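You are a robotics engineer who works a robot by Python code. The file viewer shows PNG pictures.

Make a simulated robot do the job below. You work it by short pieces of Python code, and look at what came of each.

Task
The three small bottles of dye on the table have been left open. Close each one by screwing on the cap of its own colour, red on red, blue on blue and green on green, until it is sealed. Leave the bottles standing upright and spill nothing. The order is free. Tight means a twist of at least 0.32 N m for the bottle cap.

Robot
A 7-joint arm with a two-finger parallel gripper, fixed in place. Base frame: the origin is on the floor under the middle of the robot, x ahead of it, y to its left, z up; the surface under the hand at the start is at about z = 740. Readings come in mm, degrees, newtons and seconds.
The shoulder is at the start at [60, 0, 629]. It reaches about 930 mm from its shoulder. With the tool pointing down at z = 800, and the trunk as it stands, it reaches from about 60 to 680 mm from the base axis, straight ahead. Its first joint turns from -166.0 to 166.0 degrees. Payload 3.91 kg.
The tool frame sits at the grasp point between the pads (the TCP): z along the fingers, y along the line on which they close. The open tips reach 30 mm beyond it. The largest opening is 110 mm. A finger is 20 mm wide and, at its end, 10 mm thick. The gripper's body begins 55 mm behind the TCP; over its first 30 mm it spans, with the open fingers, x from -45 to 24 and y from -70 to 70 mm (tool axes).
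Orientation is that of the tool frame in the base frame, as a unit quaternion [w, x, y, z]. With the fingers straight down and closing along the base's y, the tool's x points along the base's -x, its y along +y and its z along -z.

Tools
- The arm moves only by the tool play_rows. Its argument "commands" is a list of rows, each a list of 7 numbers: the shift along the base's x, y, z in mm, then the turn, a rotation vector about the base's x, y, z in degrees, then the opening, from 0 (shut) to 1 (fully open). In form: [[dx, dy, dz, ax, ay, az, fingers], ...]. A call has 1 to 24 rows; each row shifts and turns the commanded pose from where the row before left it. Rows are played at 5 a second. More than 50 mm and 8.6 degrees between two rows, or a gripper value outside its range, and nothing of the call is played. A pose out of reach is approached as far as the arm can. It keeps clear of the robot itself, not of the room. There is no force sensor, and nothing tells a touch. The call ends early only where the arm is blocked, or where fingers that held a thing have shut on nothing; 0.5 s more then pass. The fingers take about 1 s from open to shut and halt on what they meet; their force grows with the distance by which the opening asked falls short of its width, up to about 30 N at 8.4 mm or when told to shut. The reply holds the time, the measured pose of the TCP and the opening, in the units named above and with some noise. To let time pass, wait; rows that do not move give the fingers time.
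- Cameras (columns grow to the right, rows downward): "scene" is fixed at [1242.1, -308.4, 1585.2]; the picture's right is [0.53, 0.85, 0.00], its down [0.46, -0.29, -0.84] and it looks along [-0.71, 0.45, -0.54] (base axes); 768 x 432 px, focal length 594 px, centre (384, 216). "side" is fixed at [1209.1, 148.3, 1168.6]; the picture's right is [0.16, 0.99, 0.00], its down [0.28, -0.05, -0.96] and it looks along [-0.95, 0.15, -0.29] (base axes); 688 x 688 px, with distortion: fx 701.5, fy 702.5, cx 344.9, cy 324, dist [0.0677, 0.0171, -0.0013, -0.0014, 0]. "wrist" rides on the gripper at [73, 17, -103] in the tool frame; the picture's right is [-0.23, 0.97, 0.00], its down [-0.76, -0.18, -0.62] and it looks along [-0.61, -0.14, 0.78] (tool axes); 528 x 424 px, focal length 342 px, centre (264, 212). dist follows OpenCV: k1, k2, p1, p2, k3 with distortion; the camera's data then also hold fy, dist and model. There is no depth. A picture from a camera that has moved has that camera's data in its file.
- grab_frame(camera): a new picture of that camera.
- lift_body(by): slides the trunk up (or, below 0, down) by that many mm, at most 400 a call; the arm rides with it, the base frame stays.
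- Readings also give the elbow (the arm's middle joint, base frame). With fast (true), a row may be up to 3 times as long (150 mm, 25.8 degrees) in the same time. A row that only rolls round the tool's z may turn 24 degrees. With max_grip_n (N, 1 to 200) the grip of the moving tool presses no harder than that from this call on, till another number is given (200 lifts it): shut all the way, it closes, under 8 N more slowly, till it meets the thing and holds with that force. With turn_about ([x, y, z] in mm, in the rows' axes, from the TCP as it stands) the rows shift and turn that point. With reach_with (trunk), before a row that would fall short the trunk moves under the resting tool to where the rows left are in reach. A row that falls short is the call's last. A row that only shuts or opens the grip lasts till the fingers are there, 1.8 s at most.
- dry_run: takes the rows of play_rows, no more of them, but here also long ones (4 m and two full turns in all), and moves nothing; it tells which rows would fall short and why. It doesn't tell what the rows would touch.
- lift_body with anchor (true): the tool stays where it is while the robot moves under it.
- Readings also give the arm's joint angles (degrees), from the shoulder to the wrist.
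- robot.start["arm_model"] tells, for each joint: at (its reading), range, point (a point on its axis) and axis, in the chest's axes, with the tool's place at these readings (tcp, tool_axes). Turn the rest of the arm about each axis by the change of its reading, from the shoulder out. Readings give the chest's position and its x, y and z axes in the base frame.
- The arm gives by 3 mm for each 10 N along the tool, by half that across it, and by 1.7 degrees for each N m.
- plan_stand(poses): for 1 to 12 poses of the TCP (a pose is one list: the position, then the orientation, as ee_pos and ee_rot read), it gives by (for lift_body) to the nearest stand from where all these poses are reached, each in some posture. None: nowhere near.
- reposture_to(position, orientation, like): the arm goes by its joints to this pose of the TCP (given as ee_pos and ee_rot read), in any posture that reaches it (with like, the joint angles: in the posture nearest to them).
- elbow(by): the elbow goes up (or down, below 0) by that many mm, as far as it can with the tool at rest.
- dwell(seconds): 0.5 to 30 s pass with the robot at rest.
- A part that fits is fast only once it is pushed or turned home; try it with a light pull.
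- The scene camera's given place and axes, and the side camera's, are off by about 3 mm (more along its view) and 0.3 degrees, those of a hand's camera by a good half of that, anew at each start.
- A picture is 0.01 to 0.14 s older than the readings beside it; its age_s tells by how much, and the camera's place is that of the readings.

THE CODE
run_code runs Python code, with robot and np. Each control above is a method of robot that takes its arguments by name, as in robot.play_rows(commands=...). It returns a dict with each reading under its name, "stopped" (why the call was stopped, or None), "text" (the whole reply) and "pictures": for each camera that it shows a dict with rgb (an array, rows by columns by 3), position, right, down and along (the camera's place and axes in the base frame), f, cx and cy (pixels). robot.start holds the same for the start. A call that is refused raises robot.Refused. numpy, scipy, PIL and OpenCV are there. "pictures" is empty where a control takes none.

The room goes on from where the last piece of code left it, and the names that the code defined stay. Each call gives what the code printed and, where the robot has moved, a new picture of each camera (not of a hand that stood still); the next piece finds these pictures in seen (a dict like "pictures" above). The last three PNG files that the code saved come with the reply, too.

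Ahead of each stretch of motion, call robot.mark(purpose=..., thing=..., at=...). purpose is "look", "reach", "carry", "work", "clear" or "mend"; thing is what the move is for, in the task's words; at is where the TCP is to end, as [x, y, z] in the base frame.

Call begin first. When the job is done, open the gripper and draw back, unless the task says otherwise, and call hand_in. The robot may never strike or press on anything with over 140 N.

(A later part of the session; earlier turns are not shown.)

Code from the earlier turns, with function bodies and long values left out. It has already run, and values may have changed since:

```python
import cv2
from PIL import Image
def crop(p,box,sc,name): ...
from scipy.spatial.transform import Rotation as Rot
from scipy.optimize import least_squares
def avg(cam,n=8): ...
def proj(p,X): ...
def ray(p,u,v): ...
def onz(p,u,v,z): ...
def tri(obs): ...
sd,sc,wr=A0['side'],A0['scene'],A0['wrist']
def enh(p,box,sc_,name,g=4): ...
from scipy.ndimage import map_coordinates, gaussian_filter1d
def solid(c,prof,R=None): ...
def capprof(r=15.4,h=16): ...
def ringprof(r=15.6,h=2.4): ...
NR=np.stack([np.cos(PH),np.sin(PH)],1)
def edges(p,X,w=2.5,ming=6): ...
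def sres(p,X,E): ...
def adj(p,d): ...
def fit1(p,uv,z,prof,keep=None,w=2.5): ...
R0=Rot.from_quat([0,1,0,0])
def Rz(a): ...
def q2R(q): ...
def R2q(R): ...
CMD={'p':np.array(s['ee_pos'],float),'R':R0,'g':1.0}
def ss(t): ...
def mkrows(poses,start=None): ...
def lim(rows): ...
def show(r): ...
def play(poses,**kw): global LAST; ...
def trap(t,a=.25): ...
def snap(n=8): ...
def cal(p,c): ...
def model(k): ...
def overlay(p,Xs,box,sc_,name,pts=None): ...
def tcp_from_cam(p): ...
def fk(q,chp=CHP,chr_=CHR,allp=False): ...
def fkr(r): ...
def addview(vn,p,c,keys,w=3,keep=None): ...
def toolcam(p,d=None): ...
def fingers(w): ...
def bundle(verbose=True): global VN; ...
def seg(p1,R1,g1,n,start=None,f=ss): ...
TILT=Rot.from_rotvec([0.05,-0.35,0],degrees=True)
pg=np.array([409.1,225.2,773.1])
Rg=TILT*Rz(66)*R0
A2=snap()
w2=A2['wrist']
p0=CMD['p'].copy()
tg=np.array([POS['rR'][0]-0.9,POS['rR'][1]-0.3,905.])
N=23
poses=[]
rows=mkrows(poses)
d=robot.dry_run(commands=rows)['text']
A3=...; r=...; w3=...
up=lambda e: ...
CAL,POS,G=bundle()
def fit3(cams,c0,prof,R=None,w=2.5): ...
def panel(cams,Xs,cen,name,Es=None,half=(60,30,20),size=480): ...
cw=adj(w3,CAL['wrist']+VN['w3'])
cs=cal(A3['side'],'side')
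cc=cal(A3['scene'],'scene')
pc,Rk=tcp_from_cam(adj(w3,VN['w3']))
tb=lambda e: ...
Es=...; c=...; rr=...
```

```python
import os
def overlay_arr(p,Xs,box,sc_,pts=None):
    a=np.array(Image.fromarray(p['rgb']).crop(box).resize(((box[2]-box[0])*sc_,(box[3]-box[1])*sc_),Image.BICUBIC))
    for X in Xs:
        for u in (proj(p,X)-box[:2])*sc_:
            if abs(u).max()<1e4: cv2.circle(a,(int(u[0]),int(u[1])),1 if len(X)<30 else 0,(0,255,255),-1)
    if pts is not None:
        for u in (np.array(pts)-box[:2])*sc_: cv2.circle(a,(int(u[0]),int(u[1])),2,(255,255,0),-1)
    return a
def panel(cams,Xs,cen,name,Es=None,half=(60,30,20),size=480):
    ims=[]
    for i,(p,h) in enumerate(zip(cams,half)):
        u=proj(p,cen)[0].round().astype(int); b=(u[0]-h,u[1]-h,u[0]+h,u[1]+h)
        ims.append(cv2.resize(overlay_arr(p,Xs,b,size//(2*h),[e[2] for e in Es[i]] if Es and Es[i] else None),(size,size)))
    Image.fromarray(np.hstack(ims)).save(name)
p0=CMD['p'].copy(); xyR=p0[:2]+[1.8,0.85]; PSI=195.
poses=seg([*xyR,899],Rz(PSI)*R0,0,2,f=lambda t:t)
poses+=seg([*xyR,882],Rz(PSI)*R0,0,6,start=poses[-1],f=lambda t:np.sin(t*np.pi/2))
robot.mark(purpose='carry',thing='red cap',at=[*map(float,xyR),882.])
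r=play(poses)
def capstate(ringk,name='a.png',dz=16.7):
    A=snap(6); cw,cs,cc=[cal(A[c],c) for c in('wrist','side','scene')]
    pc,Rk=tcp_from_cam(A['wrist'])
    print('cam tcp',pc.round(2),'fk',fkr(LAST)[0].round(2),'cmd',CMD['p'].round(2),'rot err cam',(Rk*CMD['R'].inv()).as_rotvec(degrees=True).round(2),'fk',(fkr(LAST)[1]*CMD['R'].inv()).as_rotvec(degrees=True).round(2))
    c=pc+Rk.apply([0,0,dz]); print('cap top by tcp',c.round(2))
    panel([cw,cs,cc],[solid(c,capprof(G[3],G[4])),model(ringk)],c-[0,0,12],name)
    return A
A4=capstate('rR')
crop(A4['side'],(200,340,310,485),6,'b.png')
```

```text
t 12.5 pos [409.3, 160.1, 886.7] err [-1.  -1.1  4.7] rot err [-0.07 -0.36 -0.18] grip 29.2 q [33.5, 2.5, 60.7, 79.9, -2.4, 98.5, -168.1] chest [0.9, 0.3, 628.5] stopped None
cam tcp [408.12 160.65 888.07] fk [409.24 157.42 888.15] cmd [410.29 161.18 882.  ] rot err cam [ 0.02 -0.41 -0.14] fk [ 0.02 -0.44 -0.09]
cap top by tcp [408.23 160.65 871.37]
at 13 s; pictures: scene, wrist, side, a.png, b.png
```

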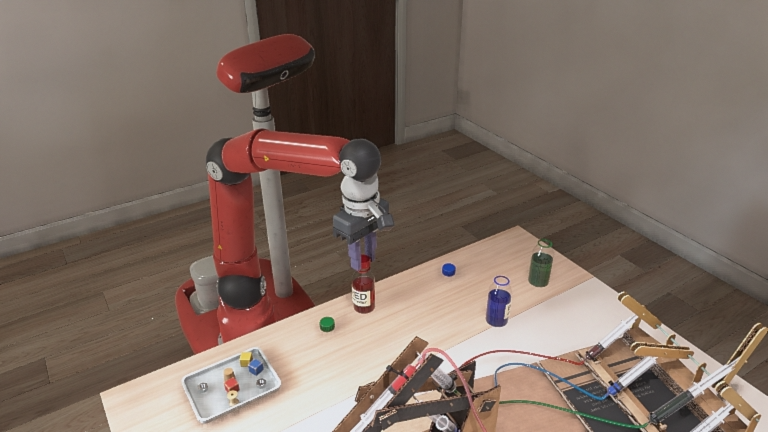

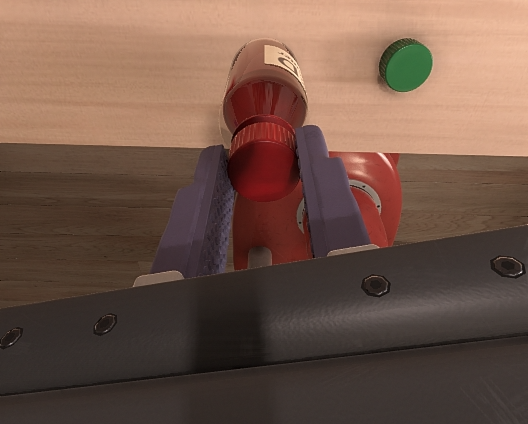

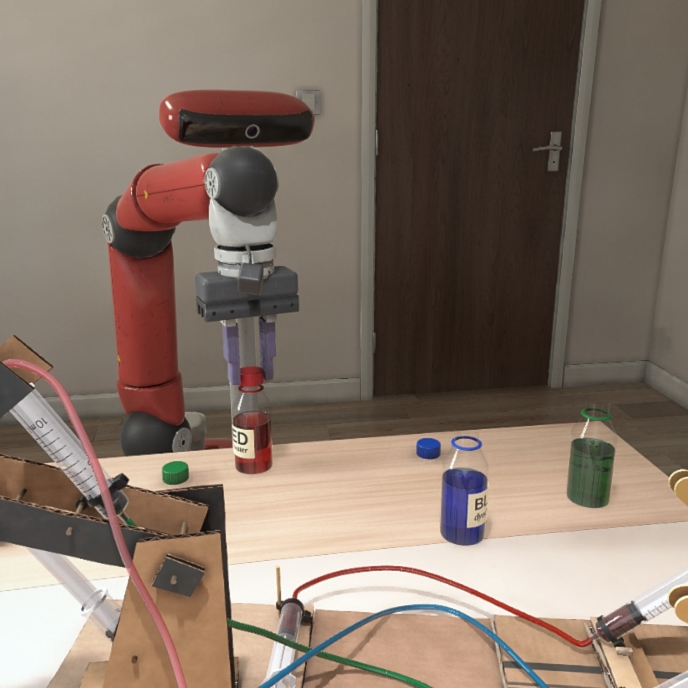

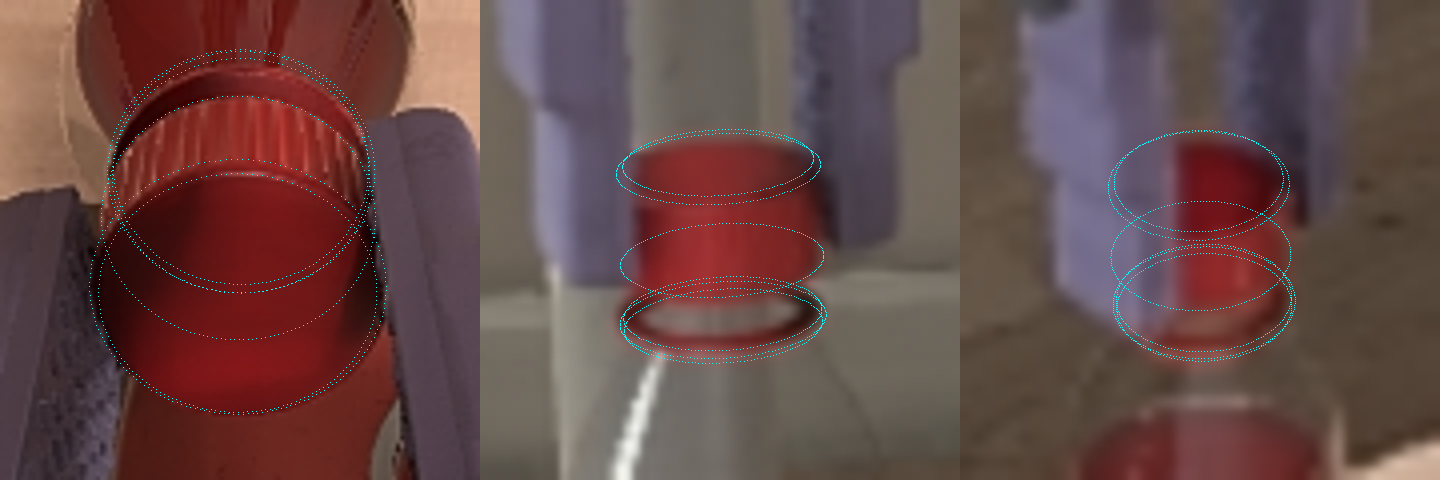

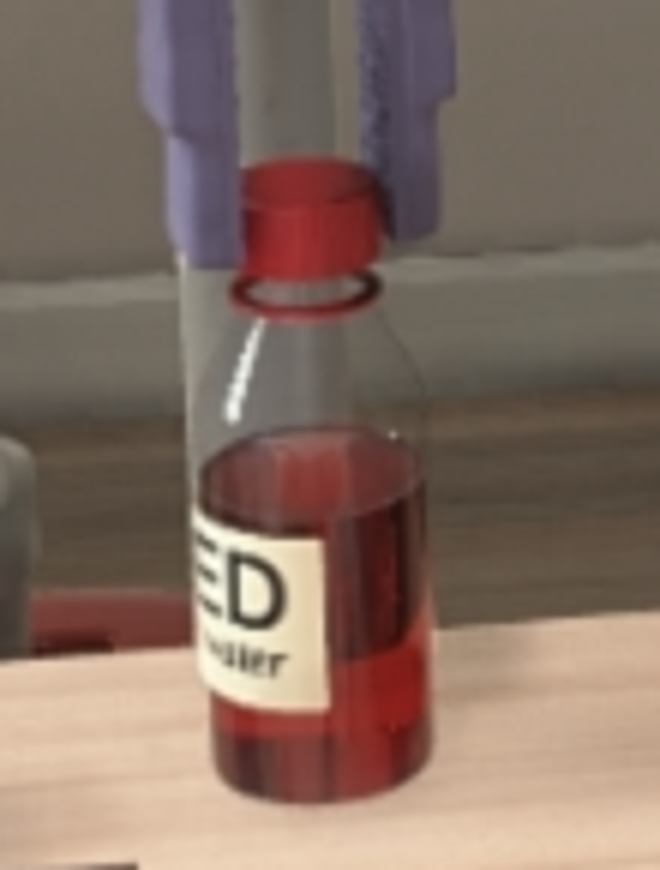

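```python
def shift(a,b,box,mask=None):
    # shift of picture b against a inside box (px), with gain and offset
    A=cv2.GaussianBlur(a['rgbf'],(0,0),.7);B=cv2.GaussianBlur(b['rgbf'],(0,0),.7)
    A=np.log(A+10);B=np.log(B+10)
    A=A-cv2.GaussianBlur(A,(0,0),2.5);B=B-cv2.GaussianBlur(B,(0,0),2.5)
    yy,xx=np.mgrid[box[1]:box[3],box[0]:box[2]]
    ref=A[yy,xx]
    def f(x): return (np.stack([map_coordinates(B[...,c],[yy+x[1],xx+x[0]],order=3) for c in range(3)],-1)*x[2]-ref).ravel()
    return least_squares(f,[0.01,0.01,1],loss='cauchy',f_scale=.03,diff_step=None).x[:2].round(2)
print('side ring front',shift(A3['side'],A4['side'],(236,390,268,397)),'label',shift(A3['side'],A4['side'],(230,425,275,460)),'base',shift(A3['side'],A4['side'],(232,460,277,477)),'capG',shift(A3['side'],A4['side'],(158,456,192,488)))
print('scene ring front',shift(A3['scene'],A4['scene'],(354,269,373,276)),'label',shift(A3['scene'],A4['scene'],(350,288,377,306)),'base',shift(A3['scene'],A4['scene'],(351,305,378,316)),'capG',shift(A3['scene'],A4['scene'],(317,314,338,335)))
w4=A4['wrist']; cw=cal(w4,'wrist')
cg,E,rr=fit1(cw,proj(cw,POS['cG'])[0],POS['cG'][2],capprof(G[3],G[4])); print('green cap by wrist',cg-POS['cG'])
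cs,cc=cal(A4['side'],'side'),cal(A4['scene'],'scene')
c,Es,rr=fit3([(cw,tb),(cs,lambda e:NR[e[0]][0]>-.3 and NR[e[0]][1]<-.3)],[408.3,160.6,870.5],capprof(G[3],G[4])); print(c)
a=np.hstack([overlay_arr(w3,[],(200,20,330,160),5),overlay_arr(w4,[],(200,20,330,160),5)]); Image.fromarray(a).save('a.png')
a=np.hstack([overlay_arr(A['side'],[],(220,350,290,485),7) for A in(A3,A4)]); Image.fromarray(a).save('b.png')
```

```text
side ring front [-0.41 -0.47] label [-0.48 -0.29] base [-0.56 -0.03] capG [-0.  0.]
scene ring front [-0.41  0.05] label [-0.19 -0.01] base [-0.17  0.08] capG [-0. -0.]
green cap by wrist [-0.69413582  0.40666711  0.        ]
[408.55681768 160.35279275 872.22021345]
at 13 s; pictures: a.png, b.png
```

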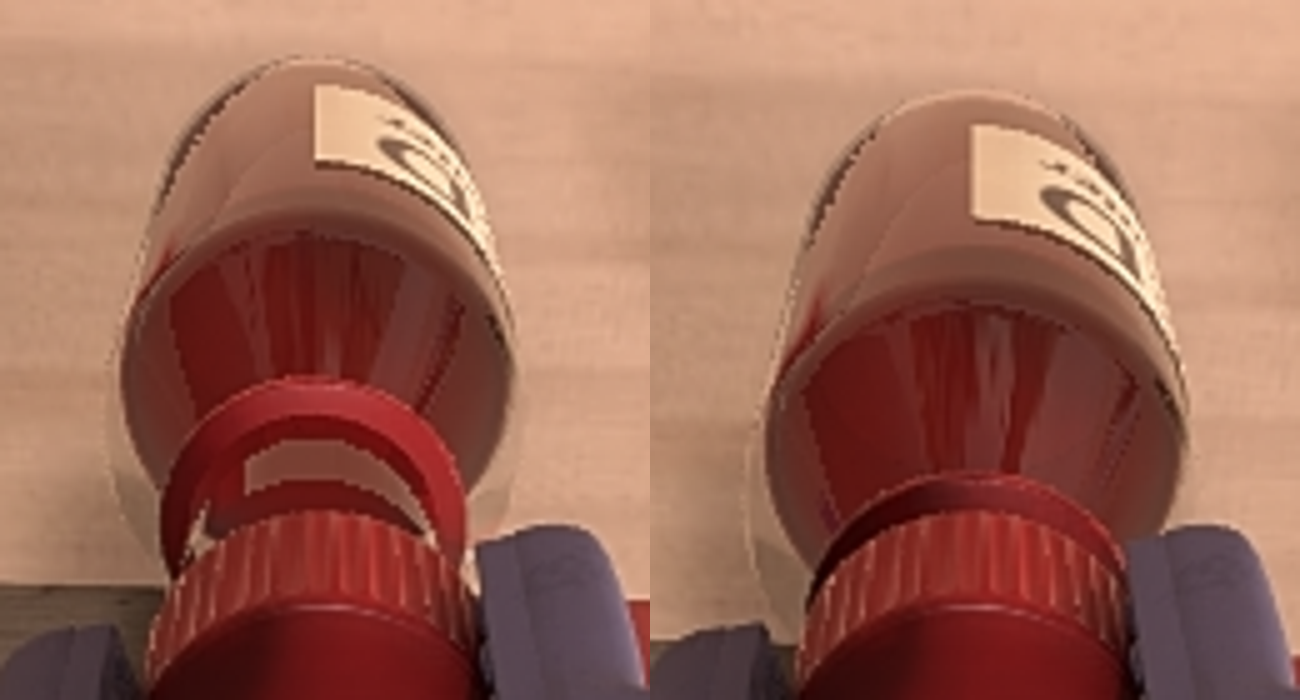

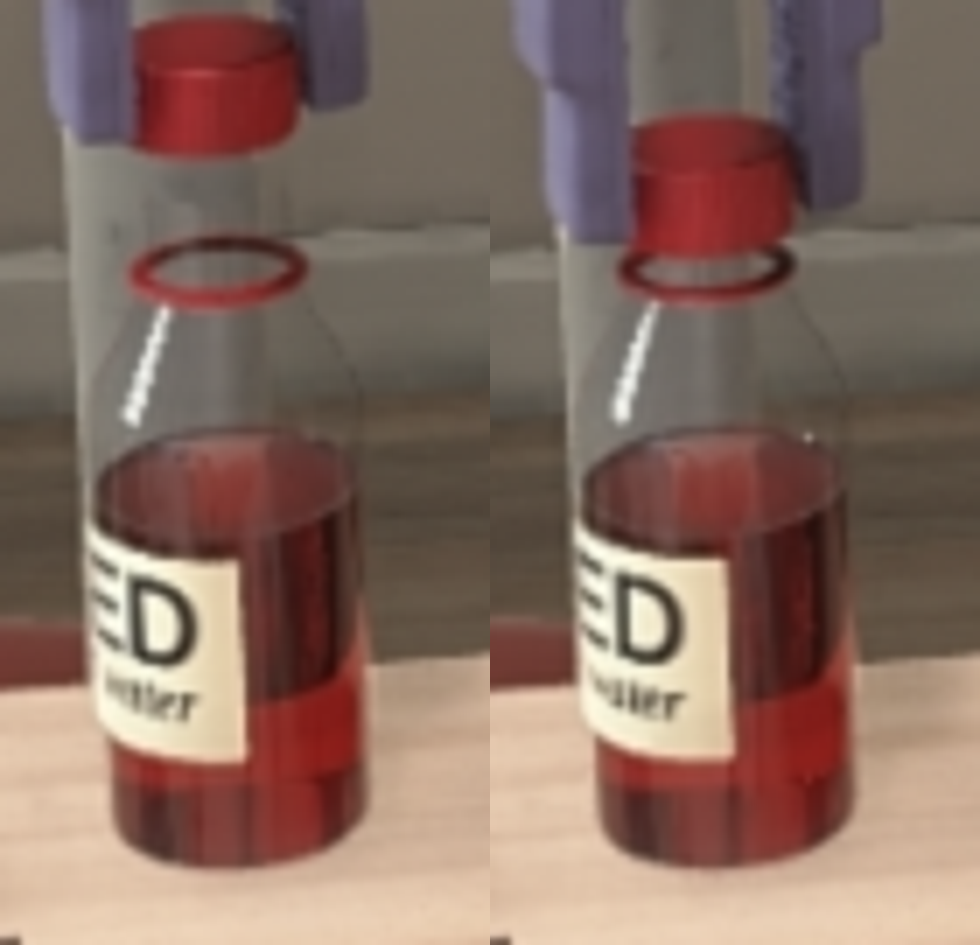

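```python
def turn(dpsi,dp=(0,0,0),n=None,g=0,step=20,fp=None):
    global PSI
    n=n or int(np.ceil(abs(dpsi)/step))+1
    p0=CMD['p'].copy(); R_=CMD['R']; a=min(.45,1/n)
    poses=[(p0+np.array(dp)*(fp(i/n) if fp else i/n),R_*Rz(-dpsi*trap(i/n,a)),g) for i in range(1,n+1)]
    return poses
poses=turn(-180,(0,0,0),step=18)
print(lim(mkrows(poses)))
robot.mark(purpose='work',thing='red cap',at=[*map(float,xyR),885.])
r=play(poses); PSI-=180
A5=capstate('rR')
print('label',shift(A4['side'],A5['side'],(230,425,275,460)))
a=np.hstack([overlay_arr(A['side'],[],(220,350,290,485),7) for A in(A4,A5)]); Image.fromarray(a).save('b.png')
```

```text
(np.float64(0.0), np.float64(18.0), 11)
t 15.1 pos [409.2, 160.1, 885.9] err [-1.1 -1.1  3.9] rot err [-0.23 -0.03 -0.07] grip 29.2 q [22.4, 2.0, 48.7, 80.1, -1.7, 98.5, 11.2] chest [0.8, 0.5, 628.2] stopped None
cam tcp [409.4  161.02 885.54] fk [408.98 157.44 886.22] cmd [410.29 161.18 882.  ] rot err cam [-0.2  -0.05 -0.07] fk [-0.12 -0.18 -0.16]
cap top by tcp [409.41 160.96 868.84]
label [0.4  0.46]
at 15 s; pictures: scene, wrist, side, a.png, b.png
```

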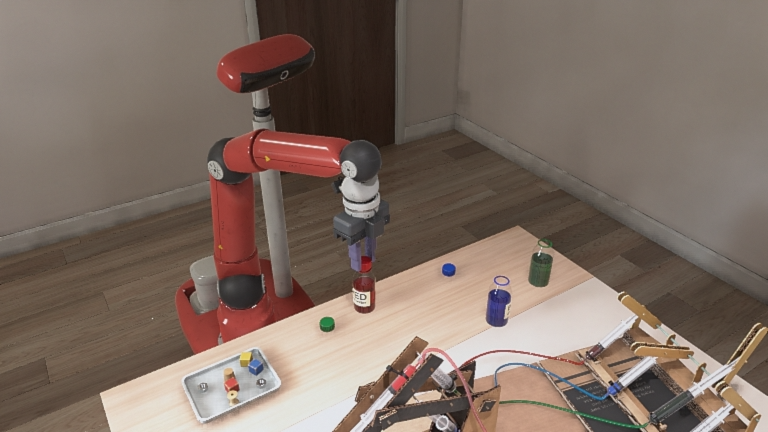

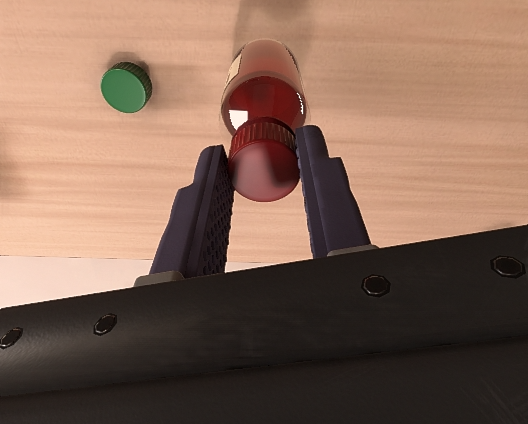

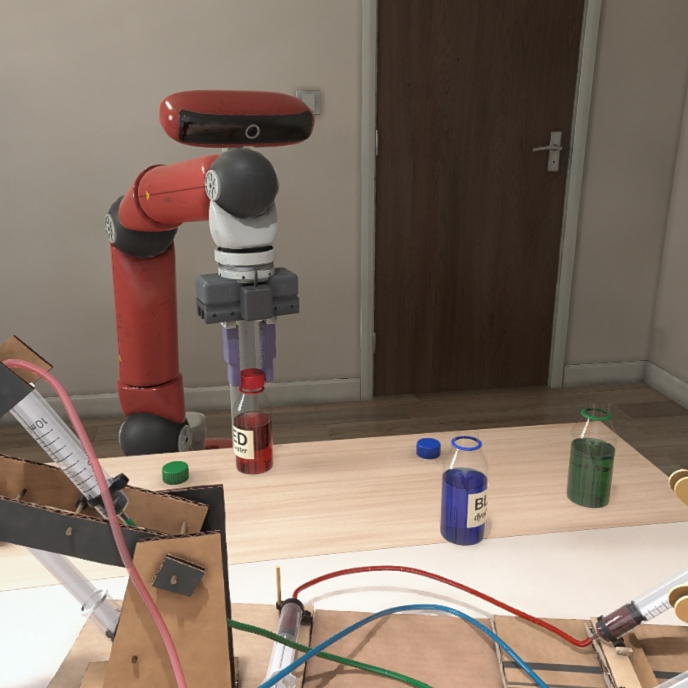

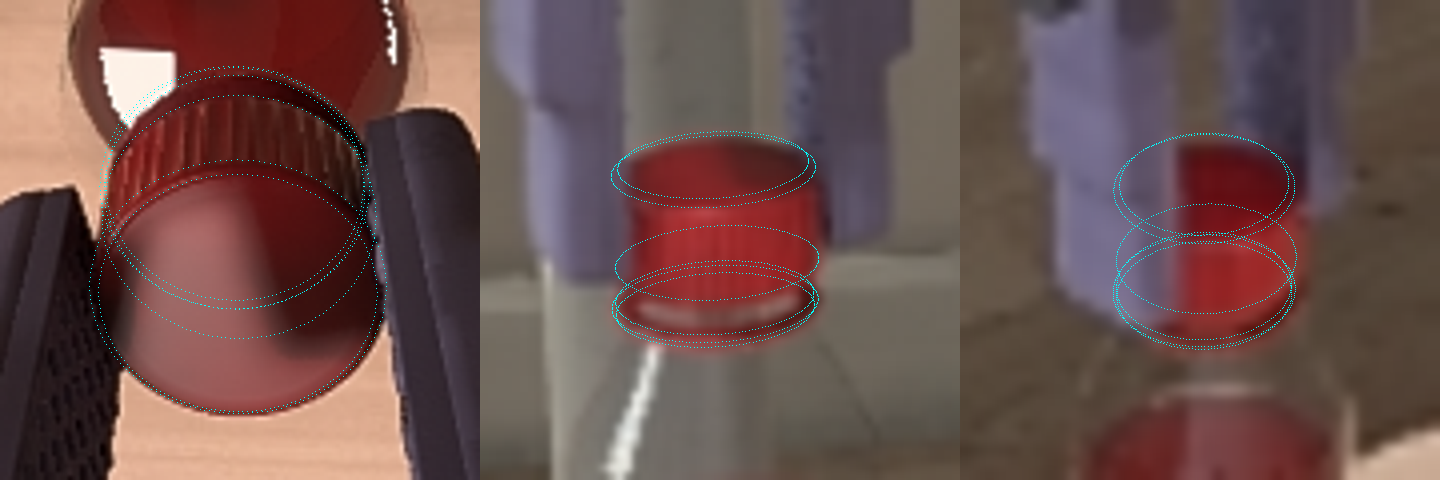

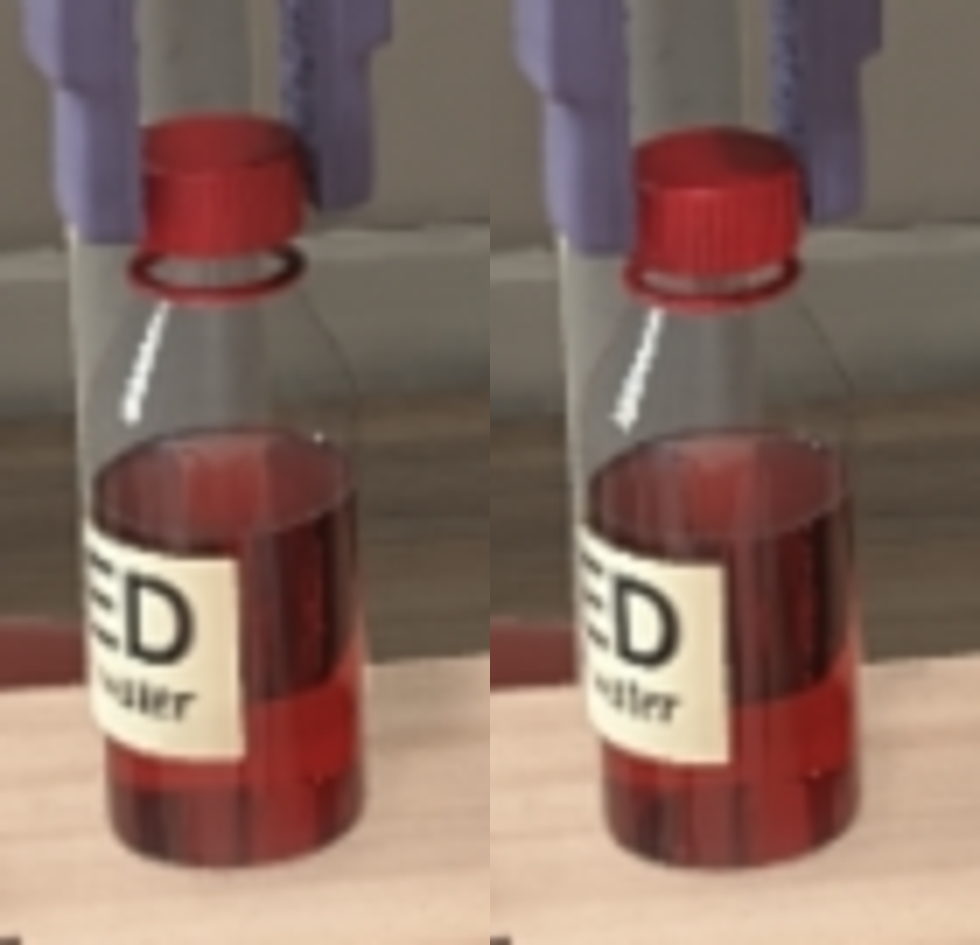

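```python
poses=turn(-156,(0,0,-3),step=16)
robot.mark(purpose='work',thing='red cap',at=[*map(float,xyR),884.])
r=play(poses); PSI-=156
A6=capstate('rR')
a=np.hstack([overlay_arr(A['side'],[],(220,350,290,485),7) for A in(A5,A6)]); Image.fromarray(a).save('b.png')
print(r['text'])
```

```text
t 17.7 pos [407.8, 161.2, 885.6] err [-2.5  0.   6.6] rot err [-0.01  0.36  0.37] grip 29.2 q [15.1, 1.8, 41.0, 80.3, -1.0, 98.5, 166.4] chest [-0.4, 1.3, 629.5] stopped None
cam tcp [407.88 161.06 884.82] fk [406.98 159.16 886.3 ] cmd [410.29 161.18 879.  ] rot err cam [0.06 0.23 0.36] fk [0.12 0.17 0.36]
cap top by tcp [407.81 161.07 868.12]
time_s: 17.7
ee_pos: [407.8, 161.2, 885.6]
ee_rot: [-0.001, 0.942, 0.337, -0.003]
grip_width: 29.2
joint angles: [15.1, 1.8, 41.0, 80.3, -1.0, 98.5, 166.4]
elbow: [103.8, 14.6, 1001.0]
joints allow a turn about the tool's z of: [0.0, -340.0]
trunk travel left (down, up): [-184.0, 6.0]
chest position: [-0.4, 1.3, 629.5]
chest axes: [[1.0, 0.0001, 0.0], [-0.0001, 1.0, -0.0014], [0.0, 0.0014, 1.0]]
at 18 s; pictures: scene, wrist, side, a.png, b.png
```

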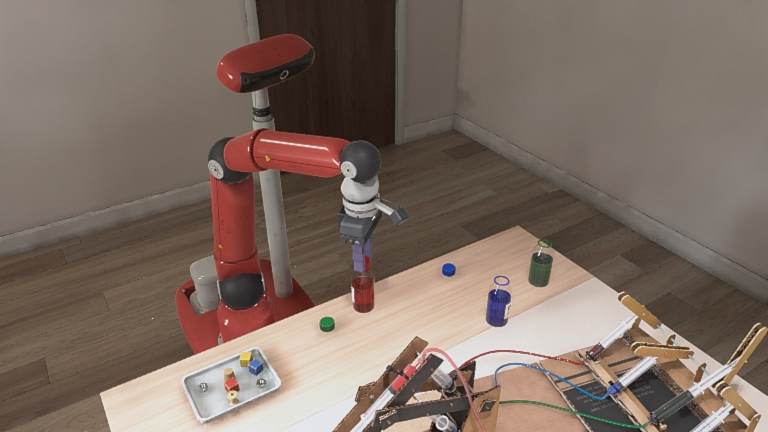

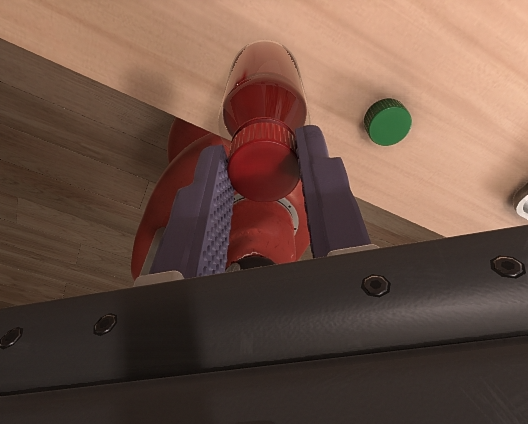

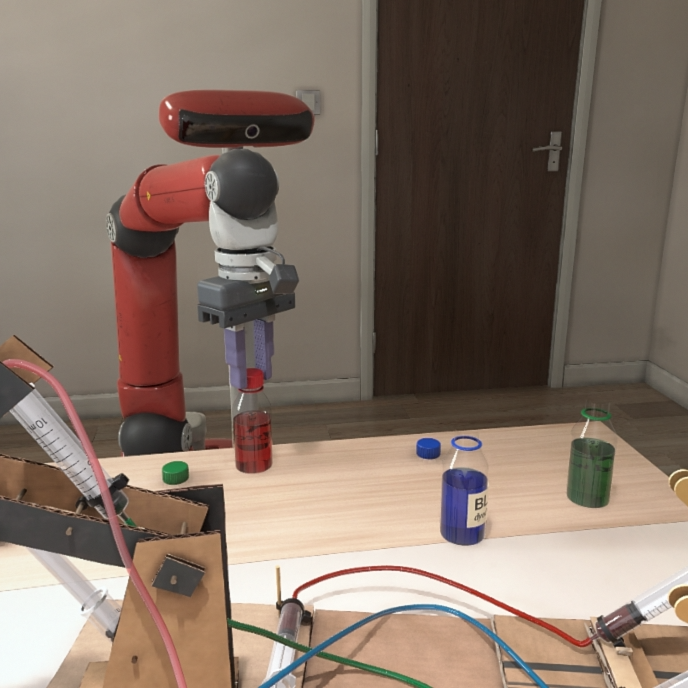

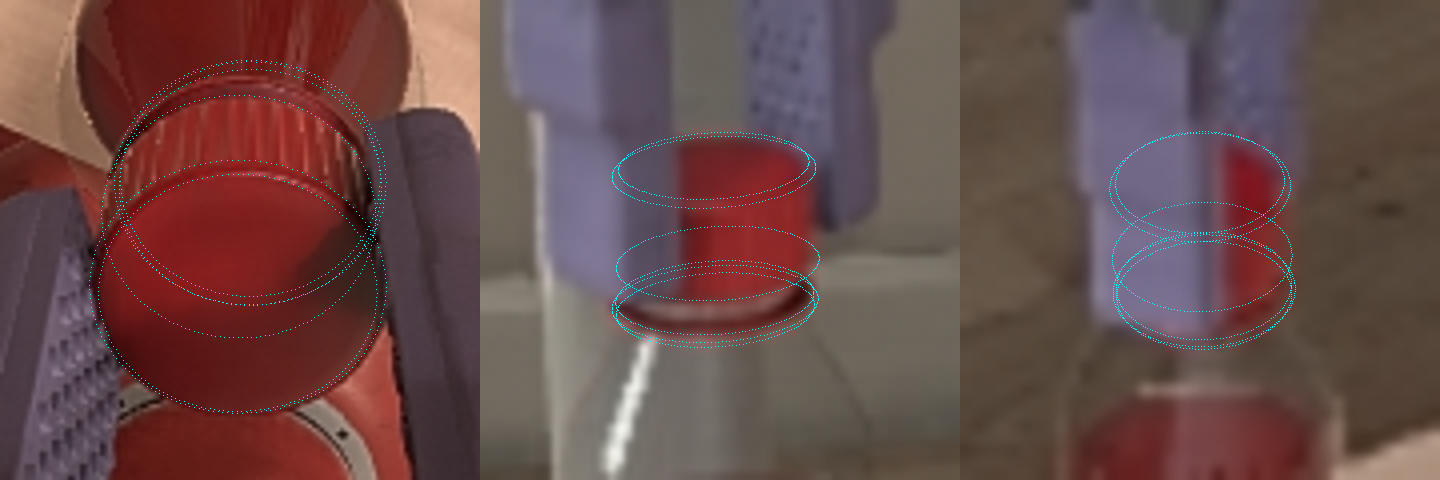

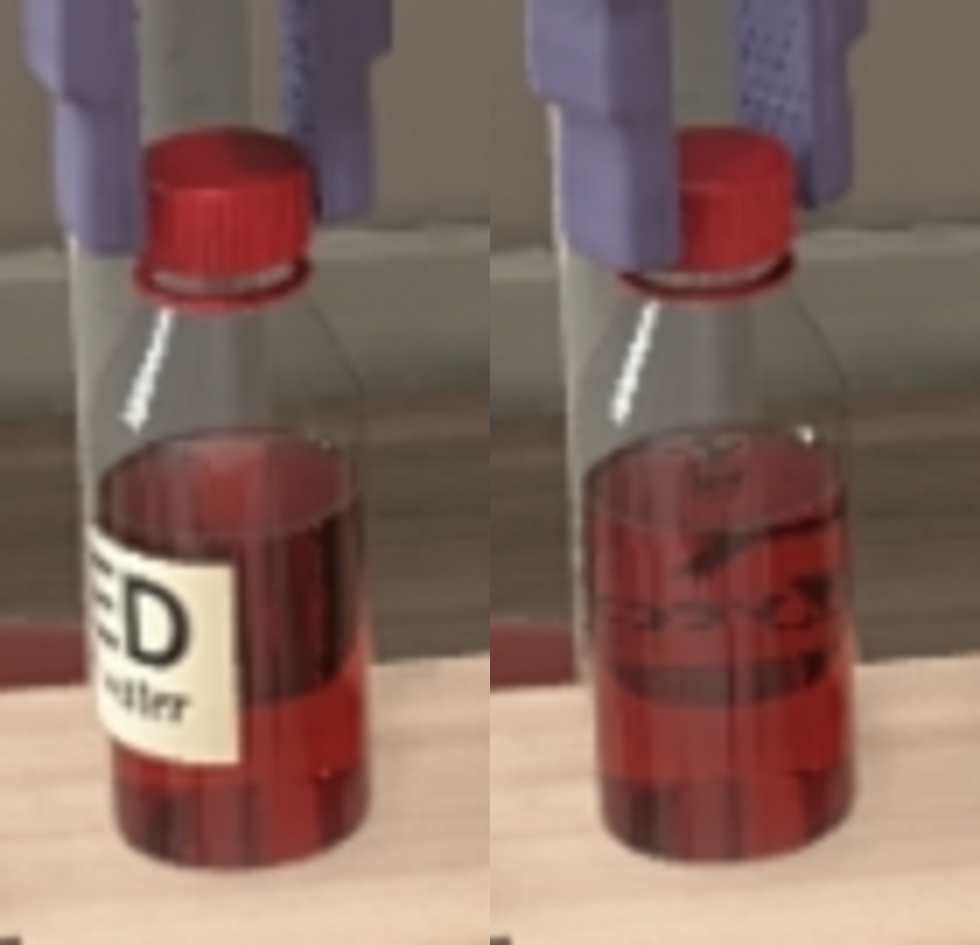

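```python
robot.mark(purpose='work',thing='red cap',at=[*map(float,xyR),883.5])
p1=np.array([xyR[0]-1.0,xyR[1],883.3])
poses=seg(p1,CMD['R'],0,2)+[(p1,CMD['R'],0.42)]
r=play(poses)
A7=capstate('rR')
def relpose(a,b,dbg=None,excl=()):
    # motion of the wrist camera between two pictures, from table and floor texture
    ca=cal(a,'wrist'); cb=cal(b,'wrist')
    def prep(p):
        g=np.log(p['rgbf'].mean(2)+8); g=cv2.GaussianBlur(g,(0,0),1.0); return (g-cv2.GaussianBlur(g,(0,0),4)).astype(np.float64)
    Ia,Ib=prep(a),prep(b)
    yy,xx=np.mgrid[6:418:2,6:522:2]; u=xx.ravel()+.5; v=yy.ravel()+.5
    d=ca['along']+((u-ca['cx'])/ca['f'])[:,None]*ca['right']+((v-ca['cy'])/ca['f'])[:,None]*ca['down']
    Xt=ca['position']+d*((741.4-ca['position'][2])/d[:,2])[:,None]; Xf=ca['position']+d*((0-ca['position'][2])/d[:,2])[:,None]
    ok=(v<295-u*0.16)&~((v>15)&(abs(u-262)<60+np.maximum(0,v-100)*.5))&(d[:,2]<0)
    tab=(Xt[:,0]>TABX+6)&(Xt[:,0]<640)&(Xt[:,1]>-25)&(Xt[:,1]<590); fl=(Xt[:,0]<TABX-8)&(np.hypot(Xf[:,0]-0,Xf[:,1])>330)&(a['rgbf'][yy.ravel(),xx.ravel(),0]<1.7*a['rgbf'][yy.ravel(),xx.ravel(),1])
    for c in excl:
        for z in np.arange(741,c[2]+10,10):
            Xz=ca['position']+d*((z-ca['position'][2])/d[:,2])[:,None]; ok&=np.hypot(*(Xz[:,:2]-c[:2]).T)>34
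    ok&=tab|fl; X=np.where(tab[:,None],Xt,Xf)[ok]; ref=Ia[yy.ravel()[ok],xx.ravel()[ok]]
    def f(x):
        uv=proj(adj(cb,x[:6]),X); ins=(uv[:,0]>3)&(uv[:,0]<525)&(uv[:,1]>3)
        return (map_coordinates(Ib,[uv[:,1]-.5,uv[:,0]-.5],order=1,mode='nearest')-ref)*ins
    rr=least_squares(f,np.zeros(6)+1e-3,loss='cauchy',f_scale=.004,x_scale=[1,1,1,.2,.2,.2],jac=lambda x:np.stack([(f(x+e)-f(x-e))/(2*e.sum()) for e in np.diag([.1,.1,.1,.03,.03,.03])],1))
    pa,Ra=tcp_from_cam(a); pb,Rb=tcp_from_cam(adj(b,rr.x))
    print('image motion: shift',(pb-pa).round(2),'rot',(Rb*Ra.inv()).as_rotvec(degrees=True).round(3),'n',ok.sum(),(ok&fl).sum(),'res',np.median(abs(rr.fun)).round(4),'of',np.median(abs(ref)).round(4))
    return (Rb*Ra.inv()).as_rotvec(degrees=True)
print('table edge',onz(cal(w3,'wrist'),20,131,741.4),onz(cal(w3,'wrist'),500,143,741.4),onz(cal(sd,'side'),601,421,741.4),onz(cal(sc,'scene'),518,225.3,741.4))
TABX=onz(cal(w3,'wrist'),20,131,741.4)[0]
relpose(A6['wrist'],A7['wrist'],excl=[POS['cG']])
a=np.hstack([overlay_arr(A['scene'],[],(345,250,385,318),11) for A in(A4,A5,A7)]); Image.fromarray(a).save('b.png')
```

```text
t 18.5 pos [408.8, 159.5, 883.0] err [-0.5 -1.7 -0.3] rot err [-0.04  0.47 -0.36] grip 46.3 q [15.1, 1.7, 40.9, 80.4, -0.9, 98.5, 167.0] chest [1.4, 1.0, 628.6] stopped None
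cam tcp [407.72 160.97 883.74] fk [408.58 158.69 884.8 ] cmd [409.29 161.18 883.3 ] rot err cam [-0.01  0.37 -0.35] fk [ 0.11  0.28 -0.33]
cap top by tcp [407.61 160.96 867.04]
table edge [350.60168243 361.81554596 741.4       ] [353.03441432 -44.01383501 741.4       ] [349.52813437 654.95091975 741.4       ] [349.08382226 653.22256404 741.4       ]
image motion: shift [ 0.72  0.18 -1.3 ] rot [-0.003  0.167 -1.285] n 17091 6974 res 0.0014 of 0.0081
at 19 s; pictures: scene, wrist, side, a.png, b.png
```

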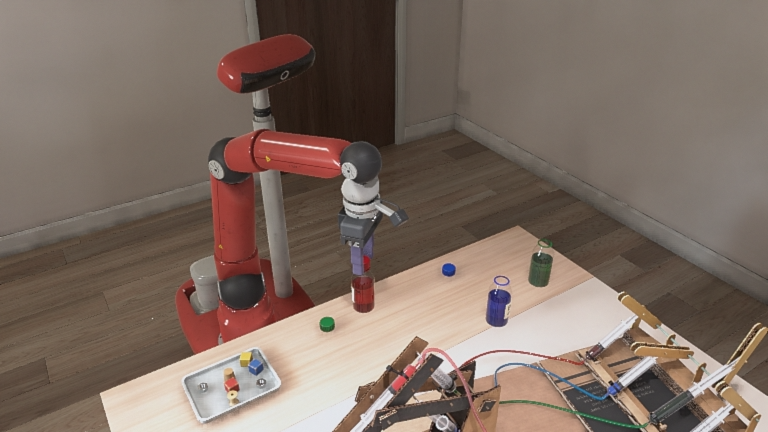

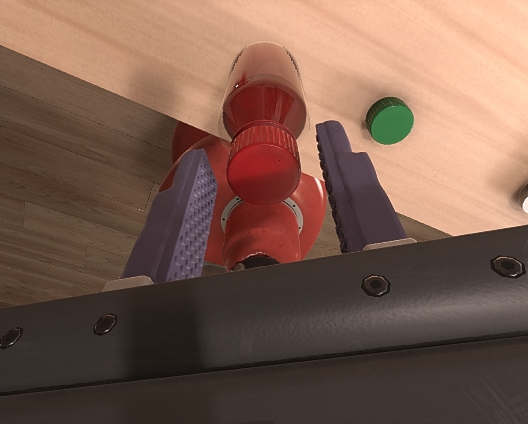

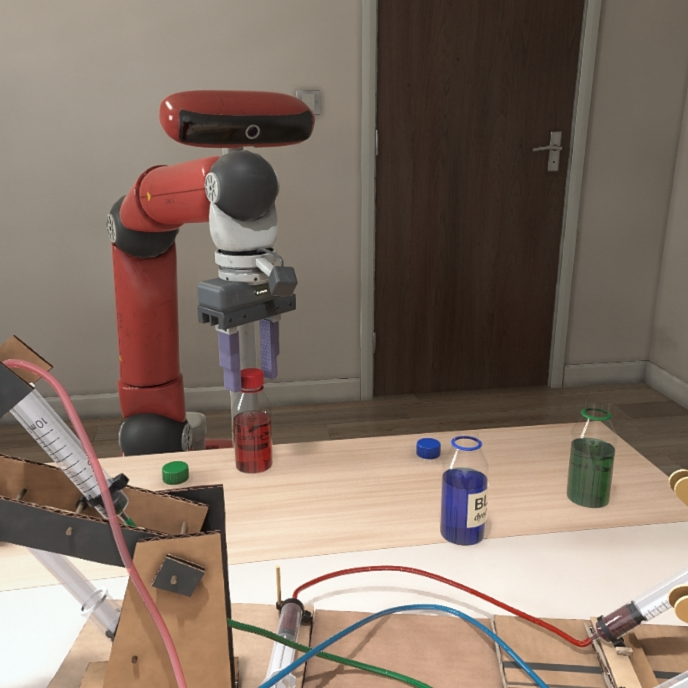

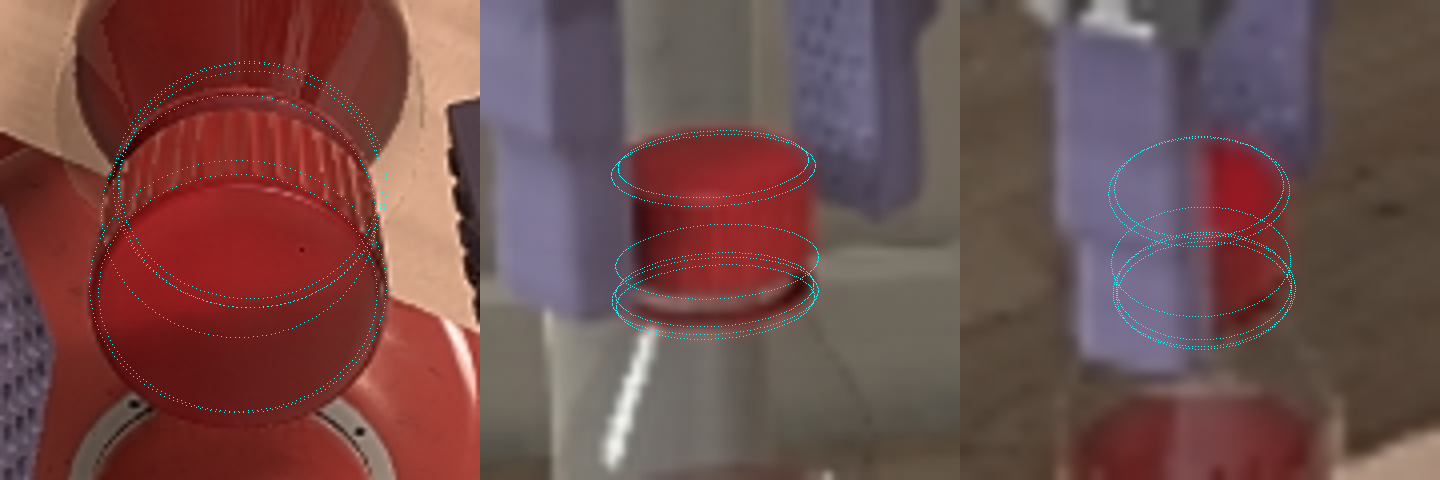

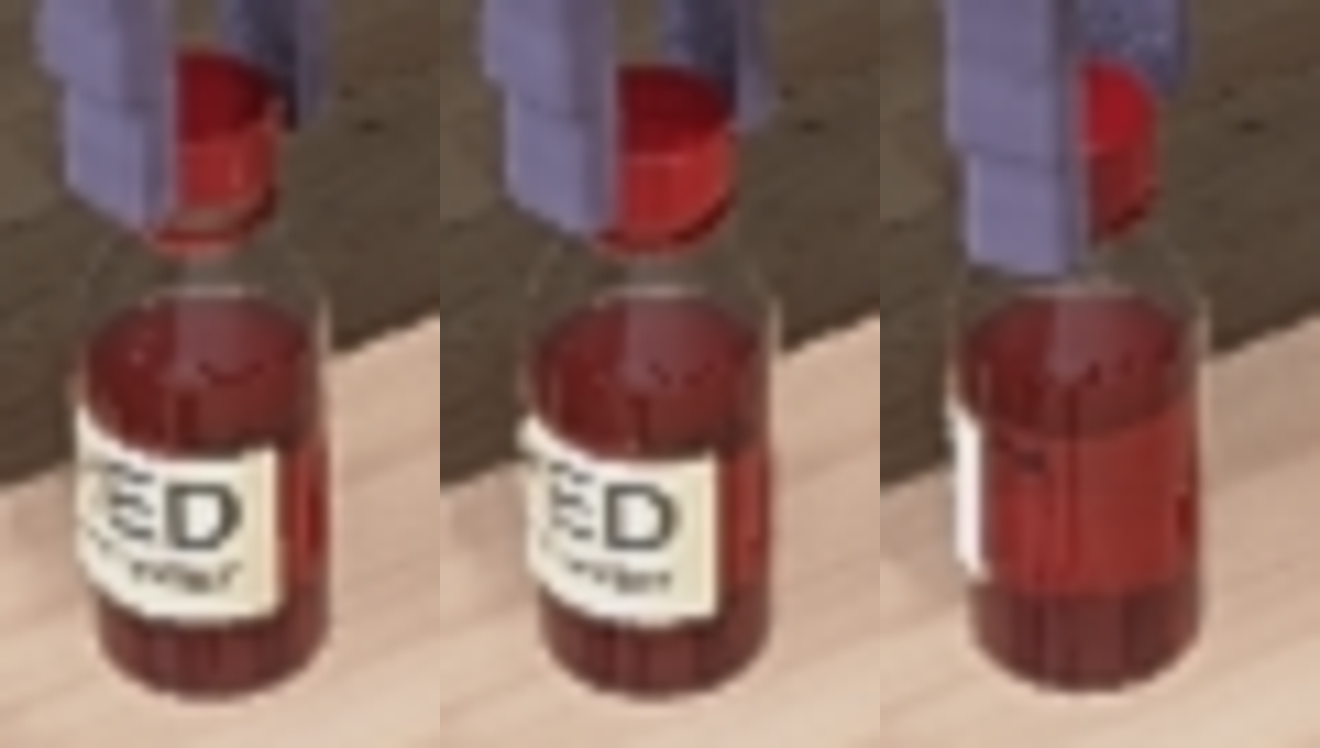

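```python
cw,cs,cc=[cal(A7[c],c) for c in('wrist','side','scene')]
pc,Rk=tcp_from_cam(A7['wrist'])
c,Es,rr=fit3([(cw,lambda e:NR[e[0]][1]>-.95),(cs,lambda e:NR[e[0]][0]>-.3 and NR[e[0]][1]<.1),(cc,lambda e:NR[e[0]][0]>.8)],[407.8,160.8,868],capprof(G[3],G[4]),w=3)
print(c.round(2),rr.fun.std(),'rel tcp',(c-pc).round(2),Rk.inv().apply(c-pc).round(2))
panel([cw,cs,cc],[solid(c,capprof(G[3],G[4])),solid([*c[:2],G[0]],ringprof(G[2],G[5]))],c-[0,0,12],'a.png',Es)
print('base vs start: side',shift(A3['side'],A7['side'],(232,464,277,477)),'scene',shift(A3['scene'],A7['scene'],(351,307,378,316)),'ring side',shift(A3['side'],A7['side'],(246,391,268,397)))
for p in (cs,cc): print(np.array([proj(p,POS['rR']*[1,1,0]+[0,0,742]+e)[0]-proj(p,POS['rR']*[1,1,0]+[0,0,742])[0] for e in np.eye(3)]).round(2).tolist())
print([robot.grab_frame(camera='wrist')['pictures']['wrist']['age_s'] for i in range(4)],A6['wrist']['age_s'])
```

```text
[406.38 160.03 866.94] 0.38003944583577615 rel tcp [ -1.34  -0.93 -16.8 ] [-1.55 -0.04 16.81]
base vs start: side [-0.33 -0.82] scene [-0.61 -0.53] ring side [-0.48 -0.84]
[[0.03, 0.38], [0.81, -0.07], [-0.03, -0.72]]
[[0.24, 0.27], [0.41, -0.17], [-0.01, -0.36]]
[0.077, 0.077, 0.077, 0.077] 0.097
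at 19 s; pictures: a.png
```

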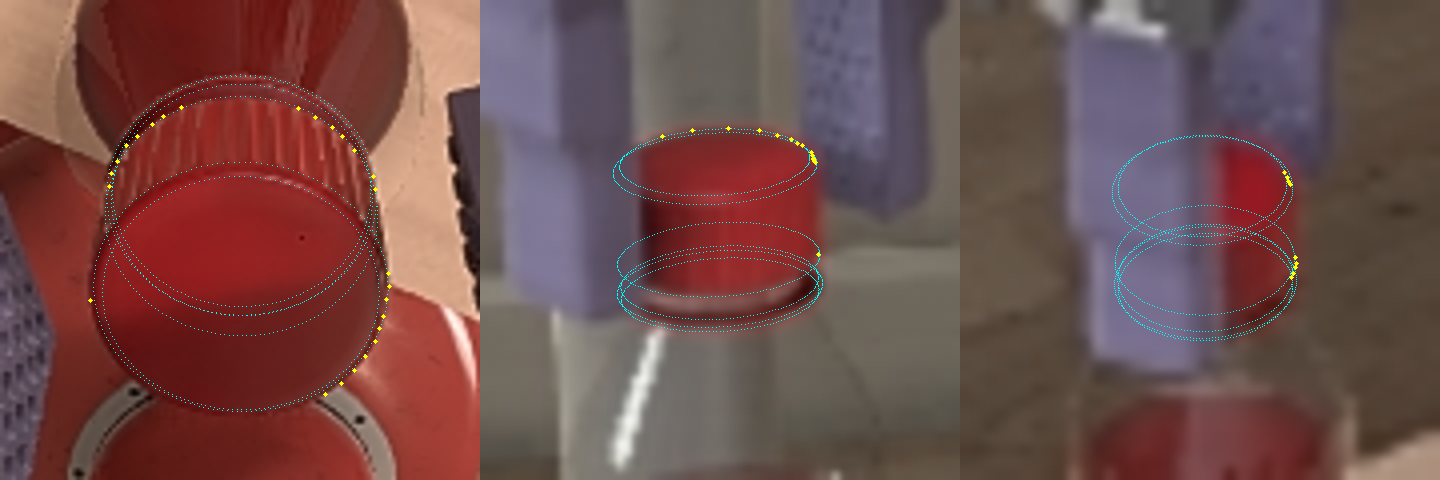

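```python
p1=np.array([407.8,160.3,882.8])
robot.mark(purpose='work',thing='red cap',at=p1.tolist())
poses=turn(85,p1-CMD['p'],n=5,g=0.42); R1=poses[-1][1]
poses+=[(p1,R1,0.42),(p1,R1,0)]
poses+=seg(p1+[2.8,0.4,-10],R1,0,4,start=poses[-1]); poses+=[poses[-1]]
print(lim(mkrows(poses)))
r=play(poses); PSI+=85
A8=capstate('rR')
def moved(Aa,Ab,c):
    # shift of a bottle's foot and neck between two sets of pictures, in mm
    for nm,z,rad in(('foot',742,23.5),('ring',846,15.4)):
        J=[];y=[]
        for cn in('side','scene'):
            p=cal(Aa[cn],cn); X=np.array([c[0],c[1],z]); uv=proj(p,solid(X,[(rad,0)])); u0,v0=uv.min(0);u1,v1=uv.max(0)
            m=3 if nm=='foot' else -1
            box=(int(u0-m),int((v0+v1)/2+(v1-v0)*.1),int(u1+m+1),int(v1+4))
            sh=shift(Aa[cn],Ab[cn],box); y+=list(sh); J.append(np.array([proj(p,X+e)[0]-proj(p,X)[0] for e in np.eye(3)[:2]]).T)
        print(nm,np.linalg.lstsq(np.vstack(J),y,rcond=None)[0].round(2),'side only',np.linalg.solve(J[0],y[:2]).round(2),np.array(y))
moved(A7,A8,[407,160])
a=np.hstack([overlay_arr(A['side'],[],(220,350,290,485),7) for A in(A7,A8)]); Image.fromarray(a).save('b.png')
```

```text
(np.float64(3.6), np.float64(21.3), 12)
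t 21.4 pos [407.0, 160.0, 883.6] err [-3.6 -0.7 10.8] rot err [-0.21 -0.15  0.05] grip 29.8 q [14.5, 1.4, 40.2, 81.0, -1.1, 98.0, 81.4] chest [-1.1, 0.6, 629.3] stopped None
cam tcp [406.19 159.77 882.69] fk [405.35 157.63 884.36] cmd [410.6 160.7 872.8] rot err cam [-0.09 -0.19  0.11] fk [-0.15 -0.11  0.15]
cap top by tcp [406.25 159.75 865.99]
foot [-0.02 -0.08] side only [ 0.02 -0.06] [-0.05  0.01 -0.06  0.01]
ring [4.68 0.52] side only [-0.46  0.15] [ 0.11 -0.15  2.43  2.03]
at 21 s; pictures: scene, wrist, side, a.png, b.png
```

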